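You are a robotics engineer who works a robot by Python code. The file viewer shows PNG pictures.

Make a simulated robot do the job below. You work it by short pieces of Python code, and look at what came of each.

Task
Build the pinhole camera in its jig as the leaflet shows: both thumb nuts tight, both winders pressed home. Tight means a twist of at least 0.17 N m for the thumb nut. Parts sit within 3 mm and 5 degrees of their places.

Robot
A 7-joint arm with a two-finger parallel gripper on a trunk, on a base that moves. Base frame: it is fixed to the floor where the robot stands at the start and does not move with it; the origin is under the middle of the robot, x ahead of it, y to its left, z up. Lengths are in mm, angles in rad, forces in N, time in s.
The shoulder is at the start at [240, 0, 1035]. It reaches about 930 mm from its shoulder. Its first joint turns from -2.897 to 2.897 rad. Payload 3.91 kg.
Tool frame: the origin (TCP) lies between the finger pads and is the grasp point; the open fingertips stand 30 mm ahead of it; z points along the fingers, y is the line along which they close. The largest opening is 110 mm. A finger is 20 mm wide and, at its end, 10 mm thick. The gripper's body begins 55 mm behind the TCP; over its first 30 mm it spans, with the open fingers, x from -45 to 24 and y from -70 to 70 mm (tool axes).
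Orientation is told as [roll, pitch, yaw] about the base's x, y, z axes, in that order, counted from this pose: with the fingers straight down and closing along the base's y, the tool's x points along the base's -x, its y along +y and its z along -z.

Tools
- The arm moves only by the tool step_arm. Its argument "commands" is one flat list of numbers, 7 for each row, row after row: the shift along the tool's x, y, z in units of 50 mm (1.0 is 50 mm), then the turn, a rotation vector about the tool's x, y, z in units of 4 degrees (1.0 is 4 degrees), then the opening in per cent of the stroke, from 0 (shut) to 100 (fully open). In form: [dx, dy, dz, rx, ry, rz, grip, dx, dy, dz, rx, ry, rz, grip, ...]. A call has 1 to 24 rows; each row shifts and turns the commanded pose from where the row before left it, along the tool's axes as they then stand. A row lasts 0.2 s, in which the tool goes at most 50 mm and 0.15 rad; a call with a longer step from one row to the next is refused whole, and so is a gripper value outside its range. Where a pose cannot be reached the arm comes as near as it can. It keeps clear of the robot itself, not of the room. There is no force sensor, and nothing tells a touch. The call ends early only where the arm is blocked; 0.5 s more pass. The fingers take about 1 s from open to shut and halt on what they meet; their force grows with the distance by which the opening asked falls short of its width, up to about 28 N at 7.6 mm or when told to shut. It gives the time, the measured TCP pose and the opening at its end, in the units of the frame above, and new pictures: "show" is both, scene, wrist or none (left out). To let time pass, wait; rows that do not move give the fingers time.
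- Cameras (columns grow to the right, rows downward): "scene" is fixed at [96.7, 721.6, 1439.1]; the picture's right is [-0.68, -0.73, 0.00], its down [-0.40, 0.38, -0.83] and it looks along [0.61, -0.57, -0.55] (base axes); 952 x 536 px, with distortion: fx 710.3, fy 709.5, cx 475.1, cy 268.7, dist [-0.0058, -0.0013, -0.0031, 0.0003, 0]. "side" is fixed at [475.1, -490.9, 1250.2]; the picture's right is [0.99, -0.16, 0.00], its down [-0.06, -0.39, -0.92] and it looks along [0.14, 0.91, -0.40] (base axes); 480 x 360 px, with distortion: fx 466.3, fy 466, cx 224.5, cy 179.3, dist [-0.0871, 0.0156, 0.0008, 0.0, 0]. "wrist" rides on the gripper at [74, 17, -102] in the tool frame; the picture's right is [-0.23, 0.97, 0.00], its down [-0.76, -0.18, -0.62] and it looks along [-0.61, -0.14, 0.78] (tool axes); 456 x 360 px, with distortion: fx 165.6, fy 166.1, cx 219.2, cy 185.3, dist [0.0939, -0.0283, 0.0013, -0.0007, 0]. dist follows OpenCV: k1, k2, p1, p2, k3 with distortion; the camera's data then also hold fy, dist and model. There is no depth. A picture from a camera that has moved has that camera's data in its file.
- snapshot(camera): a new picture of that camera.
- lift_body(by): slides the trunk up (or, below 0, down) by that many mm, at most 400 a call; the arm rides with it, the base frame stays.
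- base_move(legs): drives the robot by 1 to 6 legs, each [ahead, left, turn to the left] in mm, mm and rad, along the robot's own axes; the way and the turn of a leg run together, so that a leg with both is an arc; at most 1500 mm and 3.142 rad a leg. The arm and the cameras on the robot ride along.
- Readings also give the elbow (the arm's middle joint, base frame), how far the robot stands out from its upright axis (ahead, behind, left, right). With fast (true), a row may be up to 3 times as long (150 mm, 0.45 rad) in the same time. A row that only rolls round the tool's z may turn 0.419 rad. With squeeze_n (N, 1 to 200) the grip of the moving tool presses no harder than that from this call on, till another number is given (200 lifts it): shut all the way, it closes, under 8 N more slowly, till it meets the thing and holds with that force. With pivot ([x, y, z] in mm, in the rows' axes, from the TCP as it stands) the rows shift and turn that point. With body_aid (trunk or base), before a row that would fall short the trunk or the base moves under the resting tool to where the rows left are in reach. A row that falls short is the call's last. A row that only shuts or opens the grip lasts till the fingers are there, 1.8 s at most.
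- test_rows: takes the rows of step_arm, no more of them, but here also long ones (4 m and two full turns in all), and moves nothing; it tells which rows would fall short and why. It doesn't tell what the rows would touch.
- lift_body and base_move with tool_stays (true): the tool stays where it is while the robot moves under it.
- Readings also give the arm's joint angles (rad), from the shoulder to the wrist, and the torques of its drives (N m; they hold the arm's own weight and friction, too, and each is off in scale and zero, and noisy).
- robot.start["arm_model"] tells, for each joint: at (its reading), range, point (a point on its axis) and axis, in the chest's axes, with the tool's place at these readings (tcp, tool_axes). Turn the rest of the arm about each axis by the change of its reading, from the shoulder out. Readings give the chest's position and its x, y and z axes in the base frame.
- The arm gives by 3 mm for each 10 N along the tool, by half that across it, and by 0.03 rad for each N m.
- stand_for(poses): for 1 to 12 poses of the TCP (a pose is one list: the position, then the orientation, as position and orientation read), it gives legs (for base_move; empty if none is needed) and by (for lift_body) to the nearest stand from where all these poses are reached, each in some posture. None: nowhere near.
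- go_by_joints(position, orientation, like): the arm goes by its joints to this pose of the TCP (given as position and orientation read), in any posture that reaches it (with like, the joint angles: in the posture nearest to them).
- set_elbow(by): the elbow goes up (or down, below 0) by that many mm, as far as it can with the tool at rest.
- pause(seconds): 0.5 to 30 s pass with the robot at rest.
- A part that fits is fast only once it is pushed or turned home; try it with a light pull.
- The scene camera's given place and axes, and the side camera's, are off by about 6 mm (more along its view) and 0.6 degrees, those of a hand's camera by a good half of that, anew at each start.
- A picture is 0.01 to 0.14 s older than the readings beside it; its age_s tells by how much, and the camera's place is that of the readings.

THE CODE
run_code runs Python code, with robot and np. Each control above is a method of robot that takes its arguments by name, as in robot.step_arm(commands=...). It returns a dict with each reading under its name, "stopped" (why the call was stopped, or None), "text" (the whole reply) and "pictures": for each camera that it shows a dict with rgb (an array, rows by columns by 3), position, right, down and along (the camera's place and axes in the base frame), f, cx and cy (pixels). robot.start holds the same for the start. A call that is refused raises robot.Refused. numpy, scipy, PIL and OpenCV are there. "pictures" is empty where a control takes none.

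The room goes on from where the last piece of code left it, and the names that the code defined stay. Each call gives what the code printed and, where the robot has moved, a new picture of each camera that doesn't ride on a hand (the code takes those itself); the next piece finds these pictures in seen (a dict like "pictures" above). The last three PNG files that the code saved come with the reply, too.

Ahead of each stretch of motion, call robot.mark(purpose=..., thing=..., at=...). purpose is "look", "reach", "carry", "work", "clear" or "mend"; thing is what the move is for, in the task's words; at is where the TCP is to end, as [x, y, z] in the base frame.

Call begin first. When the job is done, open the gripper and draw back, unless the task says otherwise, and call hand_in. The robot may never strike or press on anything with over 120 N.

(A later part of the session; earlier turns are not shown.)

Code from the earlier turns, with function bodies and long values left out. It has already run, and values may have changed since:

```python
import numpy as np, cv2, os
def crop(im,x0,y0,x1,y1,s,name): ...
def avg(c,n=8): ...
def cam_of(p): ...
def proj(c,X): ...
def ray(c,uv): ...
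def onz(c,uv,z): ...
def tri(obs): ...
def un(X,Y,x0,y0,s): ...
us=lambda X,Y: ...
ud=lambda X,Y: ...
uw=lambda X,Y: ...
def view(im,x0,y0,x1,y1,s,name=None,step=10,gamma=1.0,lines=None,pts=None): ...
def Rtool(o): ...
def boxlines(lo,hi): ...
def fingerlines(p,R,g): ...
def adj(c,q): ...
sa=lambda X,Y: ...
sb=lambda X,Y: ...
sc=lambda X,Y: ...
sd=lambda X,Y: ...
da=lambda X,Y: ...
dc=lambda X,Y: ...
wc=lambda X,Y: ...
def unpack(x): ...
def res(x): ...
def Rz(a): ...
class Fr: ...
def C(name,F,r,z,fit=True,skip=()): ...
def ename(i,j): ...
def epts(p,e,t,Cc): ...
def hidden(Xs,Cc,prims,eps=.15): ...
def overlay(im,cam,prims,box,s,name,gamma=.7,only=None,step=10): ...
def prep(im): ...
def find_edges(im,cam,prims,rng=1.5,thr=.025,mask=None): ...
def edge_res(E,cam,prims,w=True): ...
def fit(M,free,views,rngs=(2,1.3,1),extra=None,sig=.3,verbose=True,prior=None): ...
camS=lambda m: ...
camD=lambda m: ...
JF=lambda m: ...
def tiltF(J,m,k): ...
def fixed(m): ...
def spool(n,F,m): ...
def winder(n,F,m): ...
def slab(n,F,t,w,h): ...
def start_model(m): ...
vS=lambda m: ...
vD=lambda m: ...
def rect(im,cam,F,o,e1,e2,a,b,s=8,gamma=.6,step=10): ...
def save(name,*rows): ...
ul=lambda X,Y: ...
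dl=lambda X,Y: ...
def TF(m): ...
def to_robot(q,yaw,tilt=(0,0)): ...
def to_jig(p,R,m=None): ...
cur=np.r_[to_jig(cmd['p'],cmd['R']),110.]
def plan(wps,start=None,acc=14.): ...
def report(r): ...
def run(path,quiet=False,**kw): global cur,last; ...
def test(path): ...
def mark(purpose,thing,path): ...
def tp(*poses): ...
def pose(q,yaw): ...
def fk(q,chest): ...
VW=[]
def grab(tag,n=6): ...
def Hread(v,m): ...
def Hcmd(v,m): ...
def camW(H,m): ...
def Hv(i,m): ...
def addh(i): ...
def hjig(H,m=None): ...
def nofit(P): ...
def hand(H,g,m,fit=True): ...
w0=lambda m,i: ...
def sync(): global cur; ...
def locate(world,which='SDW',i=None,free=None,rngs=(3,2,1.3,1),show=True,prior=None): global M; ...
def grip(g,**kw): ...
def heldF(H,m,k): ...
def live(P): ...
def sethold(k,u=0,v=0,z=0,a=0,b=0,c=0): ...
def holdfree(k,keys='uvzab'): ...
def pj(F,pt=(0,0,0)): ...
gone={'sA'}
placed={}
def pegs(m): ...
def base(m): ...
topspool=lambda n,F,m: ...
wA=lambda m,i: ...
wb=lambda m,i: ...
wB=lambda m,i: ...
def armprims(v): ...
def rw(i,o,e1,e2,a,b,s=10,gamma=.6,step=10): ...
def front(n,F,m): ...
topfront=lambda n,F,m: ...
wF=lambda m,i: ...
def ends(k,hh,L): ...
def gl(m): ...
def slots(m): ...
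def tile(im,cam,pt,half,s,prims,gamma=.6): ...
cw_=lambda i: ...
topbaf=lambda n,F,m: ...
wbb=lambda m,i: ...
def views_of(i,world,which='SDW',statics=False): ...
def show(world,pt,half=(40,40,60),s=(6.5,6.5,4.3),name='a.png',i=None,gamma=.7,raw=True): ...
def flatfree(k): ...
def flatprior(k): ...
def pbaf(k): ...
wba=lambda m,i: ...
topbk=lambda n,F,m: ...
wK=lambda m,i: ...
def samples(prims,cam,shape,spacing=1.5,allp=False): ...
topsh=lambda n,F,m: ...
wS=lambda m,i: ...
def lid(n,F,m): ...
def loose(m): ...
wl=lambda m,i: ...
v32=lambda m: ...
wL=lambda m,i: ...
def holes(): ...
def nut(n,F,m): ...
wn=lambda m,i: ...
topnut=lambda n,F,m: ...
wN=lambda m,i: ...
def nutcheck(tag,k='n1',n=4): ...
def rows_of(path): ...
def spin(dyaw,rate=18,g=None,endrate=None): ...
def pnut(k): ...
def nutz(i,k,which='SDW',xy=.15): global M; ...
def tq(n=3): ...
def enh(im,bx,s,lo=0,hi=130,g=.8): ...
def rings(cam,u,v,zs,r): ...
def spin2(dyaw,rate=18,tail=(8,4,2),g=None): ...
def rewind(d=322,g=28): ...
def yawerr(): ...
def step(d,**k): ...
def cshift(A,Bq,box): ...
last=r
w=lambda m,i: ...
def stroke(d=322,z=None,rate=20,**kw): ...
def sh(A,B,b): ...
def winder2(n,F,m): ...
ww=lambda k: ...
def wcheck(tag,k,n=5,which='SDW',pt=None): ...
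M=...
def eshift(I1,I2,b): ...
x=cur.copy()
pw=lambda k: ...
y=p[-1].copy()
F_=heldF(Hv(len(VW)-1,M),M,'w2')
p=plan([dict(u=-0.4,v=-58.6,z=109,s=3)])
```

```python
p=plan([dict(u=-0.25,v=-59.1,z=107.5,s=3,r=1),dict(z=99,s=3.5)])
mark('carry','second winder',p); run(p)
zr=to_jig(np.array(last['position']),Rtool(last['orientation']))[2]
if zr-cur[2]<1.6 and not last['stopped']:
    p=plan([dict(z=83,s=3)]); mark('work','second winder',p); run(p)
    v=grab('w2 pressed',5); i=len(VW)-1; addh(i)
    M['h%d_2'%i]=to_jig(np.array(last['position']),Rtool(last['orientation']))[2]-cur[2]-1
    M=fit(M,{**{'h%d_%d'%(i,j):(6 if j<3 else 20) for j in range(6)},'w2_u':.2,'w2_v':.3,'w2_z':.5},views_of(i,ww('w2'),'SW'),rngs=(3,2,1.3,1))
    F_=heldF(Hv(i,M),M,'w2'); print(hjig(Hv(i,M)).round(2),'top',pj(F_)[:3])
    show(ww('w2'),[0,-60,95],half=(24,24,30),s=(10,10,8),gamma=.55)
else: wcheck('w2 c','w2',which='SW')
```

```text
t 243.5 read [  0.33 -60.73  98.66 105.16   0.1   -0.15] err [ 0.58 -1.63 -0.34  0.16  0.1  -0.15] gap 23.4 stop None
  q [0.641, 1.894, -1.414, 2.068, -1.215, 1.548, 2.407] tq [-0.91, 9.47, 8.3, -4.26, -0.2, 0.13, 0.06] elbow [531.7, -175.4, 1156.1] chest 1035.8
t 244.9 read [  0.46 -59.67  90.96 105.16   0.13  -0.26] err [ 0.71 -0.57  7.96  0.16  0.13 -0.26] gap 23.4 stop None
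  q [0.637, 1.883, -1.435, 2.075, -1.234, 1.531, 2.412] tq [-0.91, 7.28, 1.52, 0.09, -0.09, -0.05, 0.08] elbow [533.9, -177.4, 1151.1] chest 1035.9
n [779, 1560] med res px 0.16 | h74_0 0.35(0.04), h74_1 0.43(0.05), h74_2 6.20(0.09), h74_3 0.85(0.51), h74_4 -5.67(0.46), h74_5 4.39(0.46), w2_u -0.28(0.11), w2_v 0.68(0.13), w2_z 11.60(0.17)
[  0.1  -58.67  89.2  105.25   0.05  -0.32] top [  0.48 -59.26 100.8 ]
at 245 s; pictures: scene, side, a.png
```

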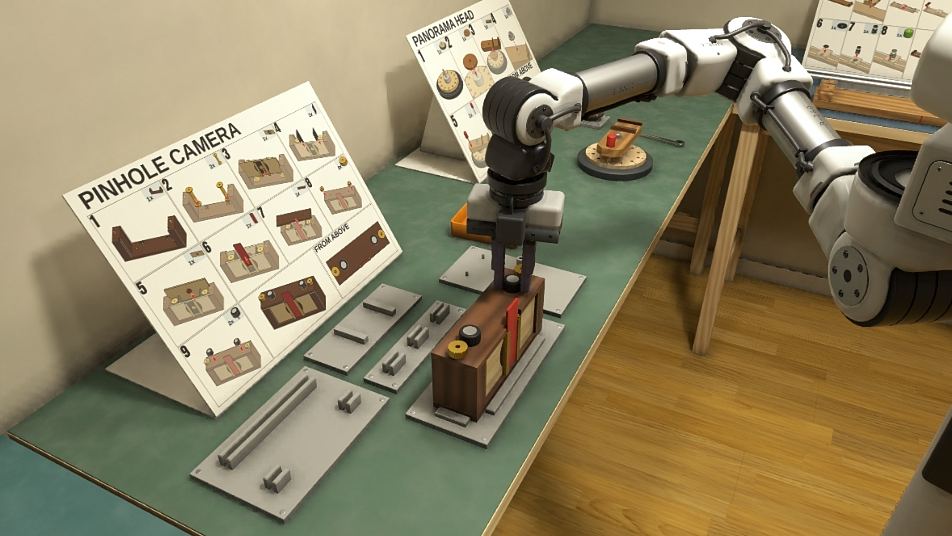

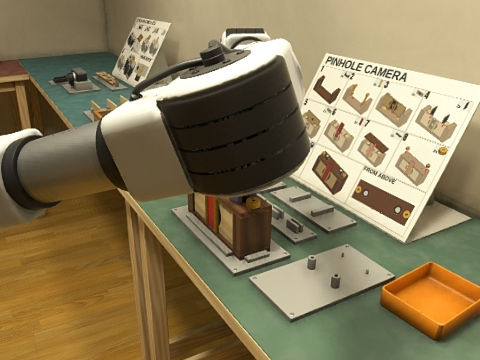

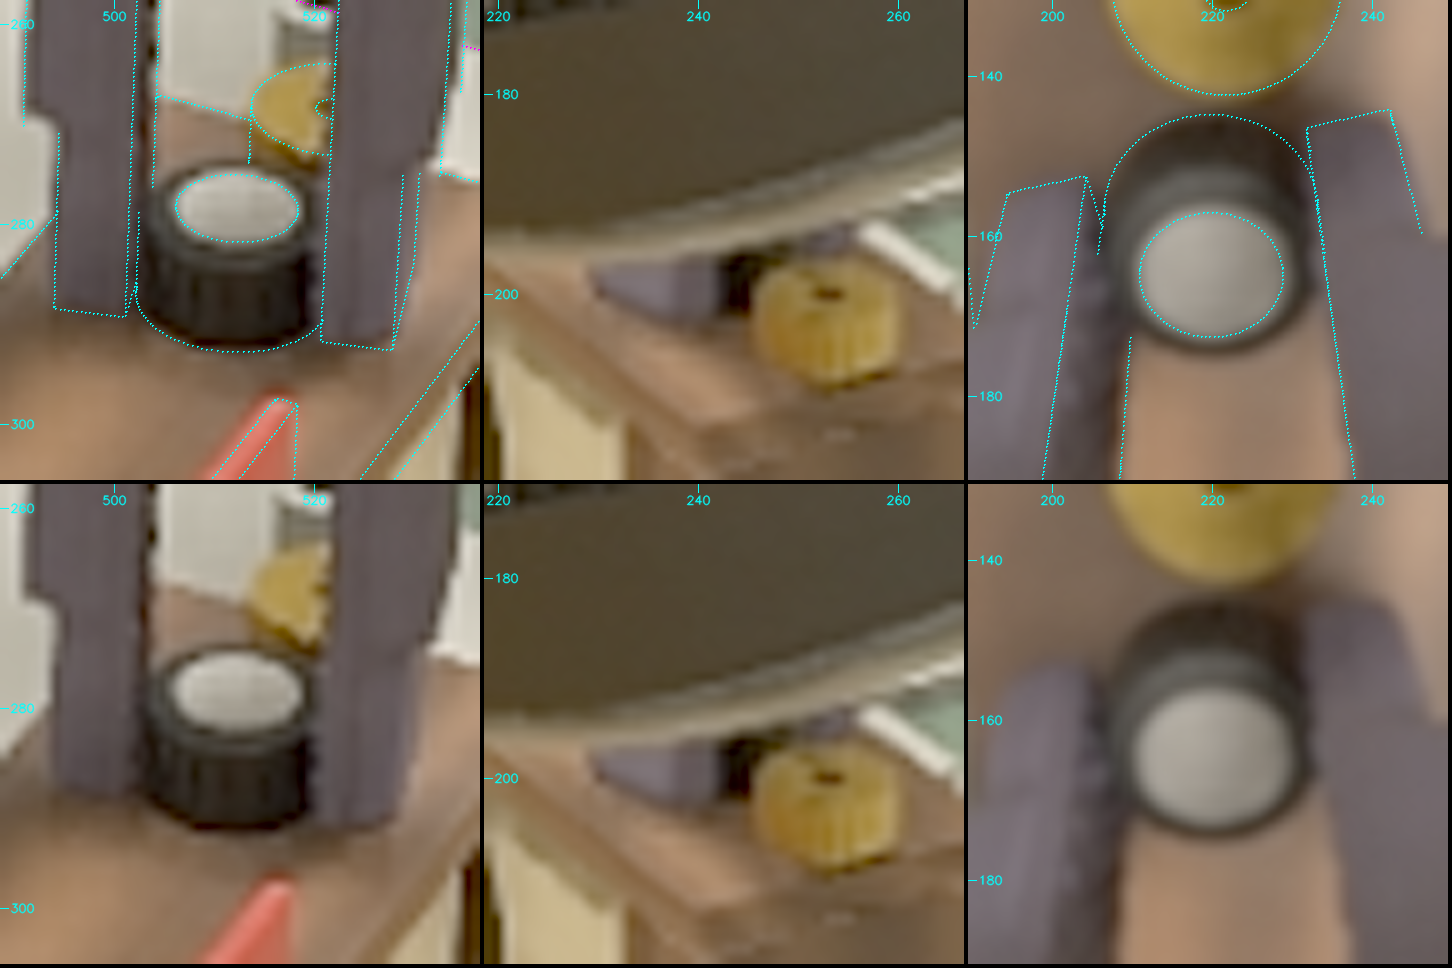

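```python
i0=len(VW)-1
p=plan([dict(z=93.2,s=4)])
mark('work','second winder',p); run(p)
v=grab('w2 pull',5)
for nm,b in dict(leftnut=(444,343,468,362),shutter=(502,298,525,330),rightcorner=(534,274,550,290),cap=(505,273,519,284)).items():
    print(nm,eshift(VW[i0]['S'],VW[-1]['S'],b))
print('side nut',eshift(VW[i0]['D'],VW[-1]['D'],(244,199,264,213)))
```

```text
t 245.8 read [  1.33 -59.44  90.86 105.16   0.03  -0.11] err [ 1.58 -0.34 -2.34  0.16  0.03 -0.11] gap 23.4 stop None
  q [0.637, 1.888, -1.431, 2.073, -1.227, 1.534, 2.412] tq [-0.53, 10.28, 10.1, -4.51, -0.21, 0.31, 0.1] elbow [533.6, -173.5, 1155.7] chest 1034.7
leftnut [-0.06 -0.09]
shutter [-0.04 -0.51]
rightcorner [-0.   -0.85]
cap [-0.2  -0.68]
side nut [-0.07 -0.71]
at 246 s; pictures: scene, side
```

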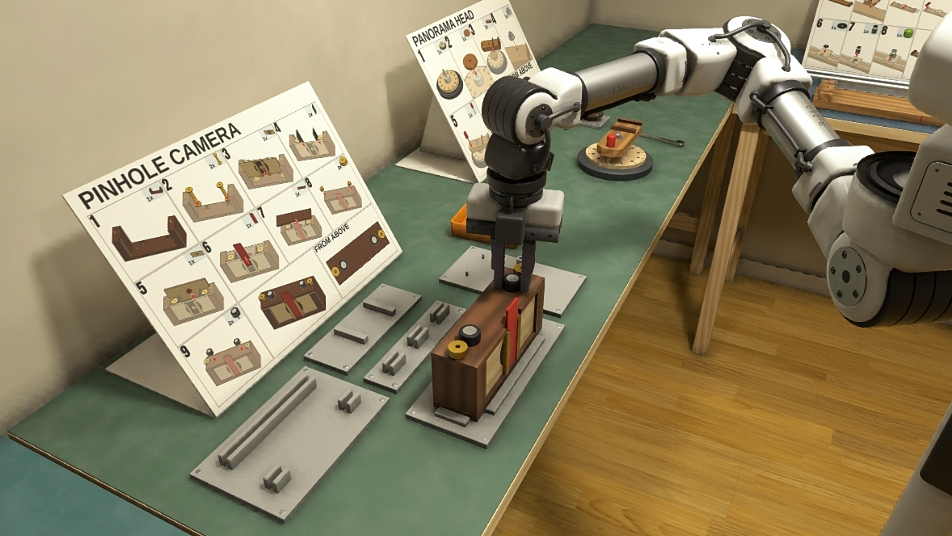

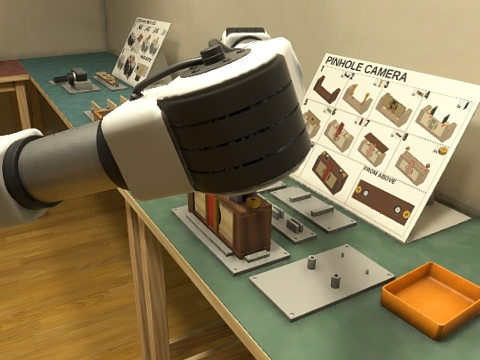

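```python
p=plan([dict(z=88.5,s=4)]); mark('work','second winder',p); run(p,quiet=True)
x=cur.copy(); x[6]=36
p=np.vstack([x,plan([dict(z=150,g=44,s=26,r=25),dict(u=-30,v=-20,z=235,g=80)],start=x)])
mark('clear','second winder',p); run(p)
placed['WR']=pw('WR')
v=grab('final',8)
fr={k+a:(.7 if a!='z' else 1) for k in('WL','WR','NL','NR') for a in 'uvz'}
h=locate(wb,which='SDW',free=fr,rngs=(3,2,1.3,1))
for nm,b in dict(leftnut=(444,343,468,362),lidcorner=(428,350,490,380),shutter=(502,310,525,340),bottomleft=(428,395,492,425),rightbottom=(530,320,565,345)).items():
    print(nm,eshift(VW[63]['S'],VW[-1]['S'],b))
show(wb,[0,0,55],half=(95,62,90),s=(3,4.6,3.2))
```

```text
t 248.8 read [-29.37 -20.01 235.44 105.16   0.1   -0.15] err [ 0.63 -0.01  0.44  0.16  0.1  -0.15] gap 80.1 stop None
  q [0.562, 2.023, -1.138, 1.937, -0.984, 1.765, 2.494] tq [-0.81, 8.88, 7.33, -5.39, -0.02, 0.23, 0.07] elbow [525.5, -144.4, 1207.3] chest 1034.8
n [923, 380, 1499] med res px 0.17 | h76_0 -0.45(0.09), h76_1 1.58(0.20), h76_2 -0.58(0.16), h76_3 0.19(0.93), h76_4 -2.95(0.42), h76_5 4.68(0.60), WLu 0.38(0.14), WLv 60.33(0.18), WLz 100.75(0.17), WRu 0.51(0.13), WRv -59.81(0.15), WRz 100.70(0.15), NLu 0.41(0.15), NLv 89.48(0.19), NLz 98.15(0.18), NRu 0.53(0.12), NRv -90.43(0.12), NRz 98.18(0.15)
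hand [-30.45 -18.42 234.42 105.27   0.01  -0.17]
leftnut [ 0.24 -0.05]
lidcorner [-0.09 -0.29]
shutter [ 0.05 -0.22]
bottomleft [ 0.17 -0.05]
rightbottom [ 0.05 -0.12]
at 249 s; pictures: scene, side, a.png
```

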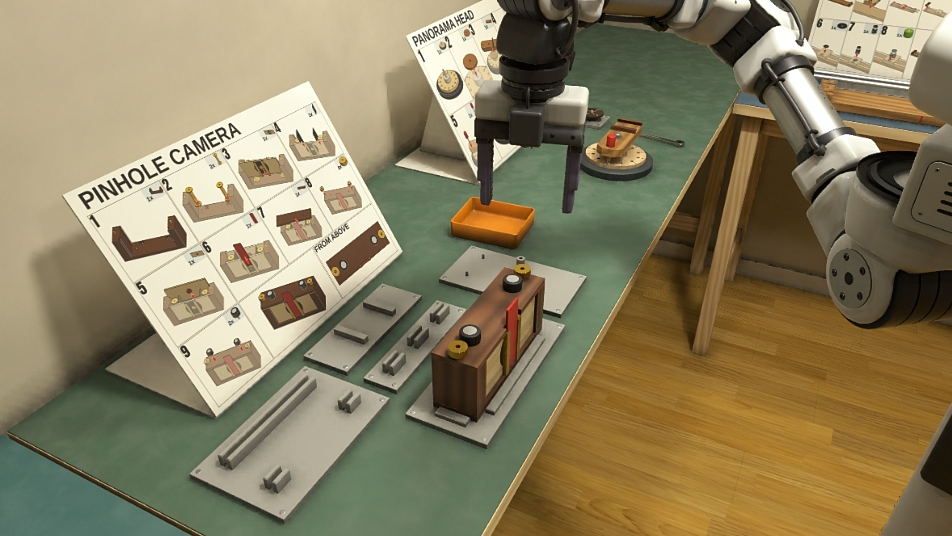

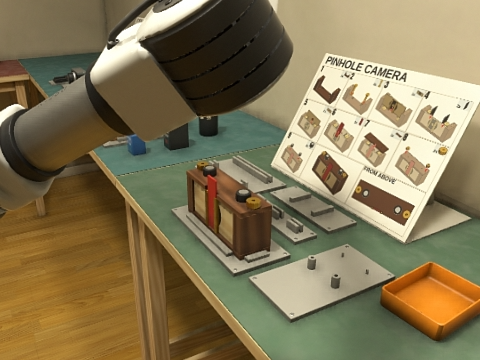

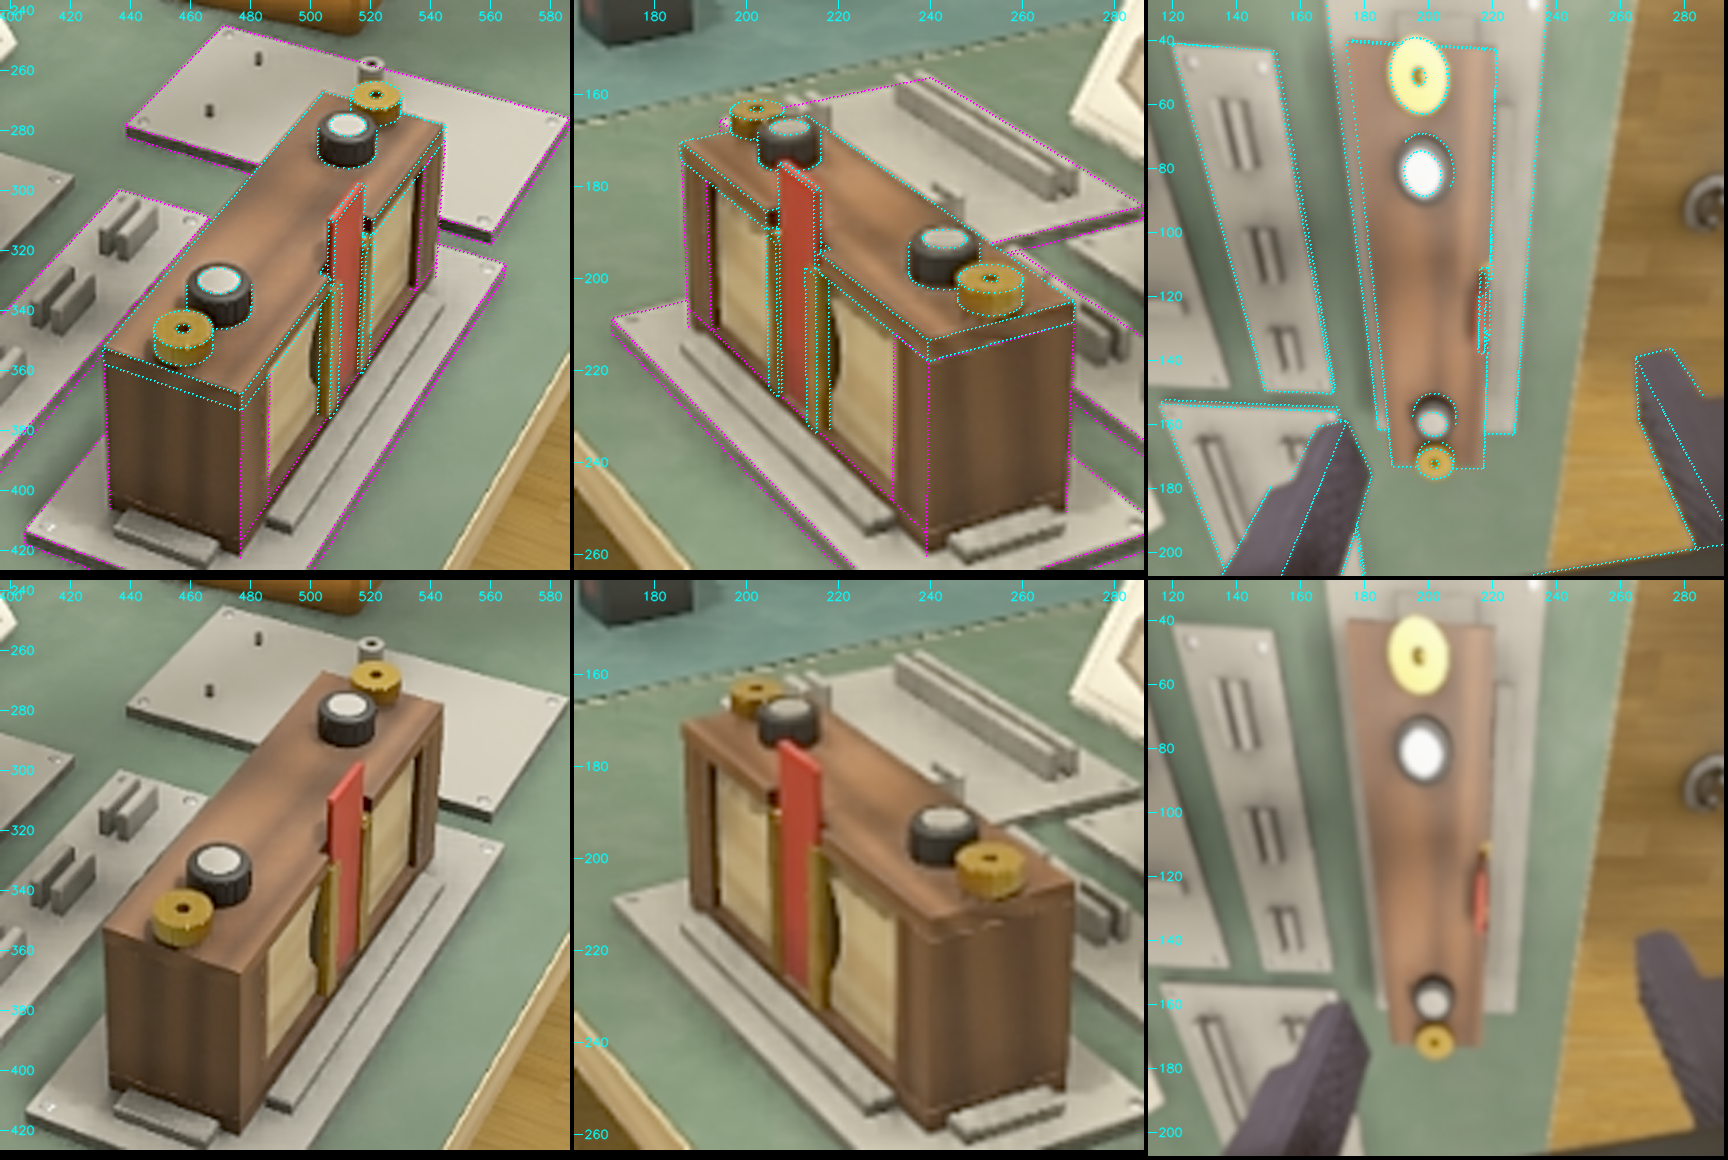

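Request:
hand_in()

```text
Handed in.
```

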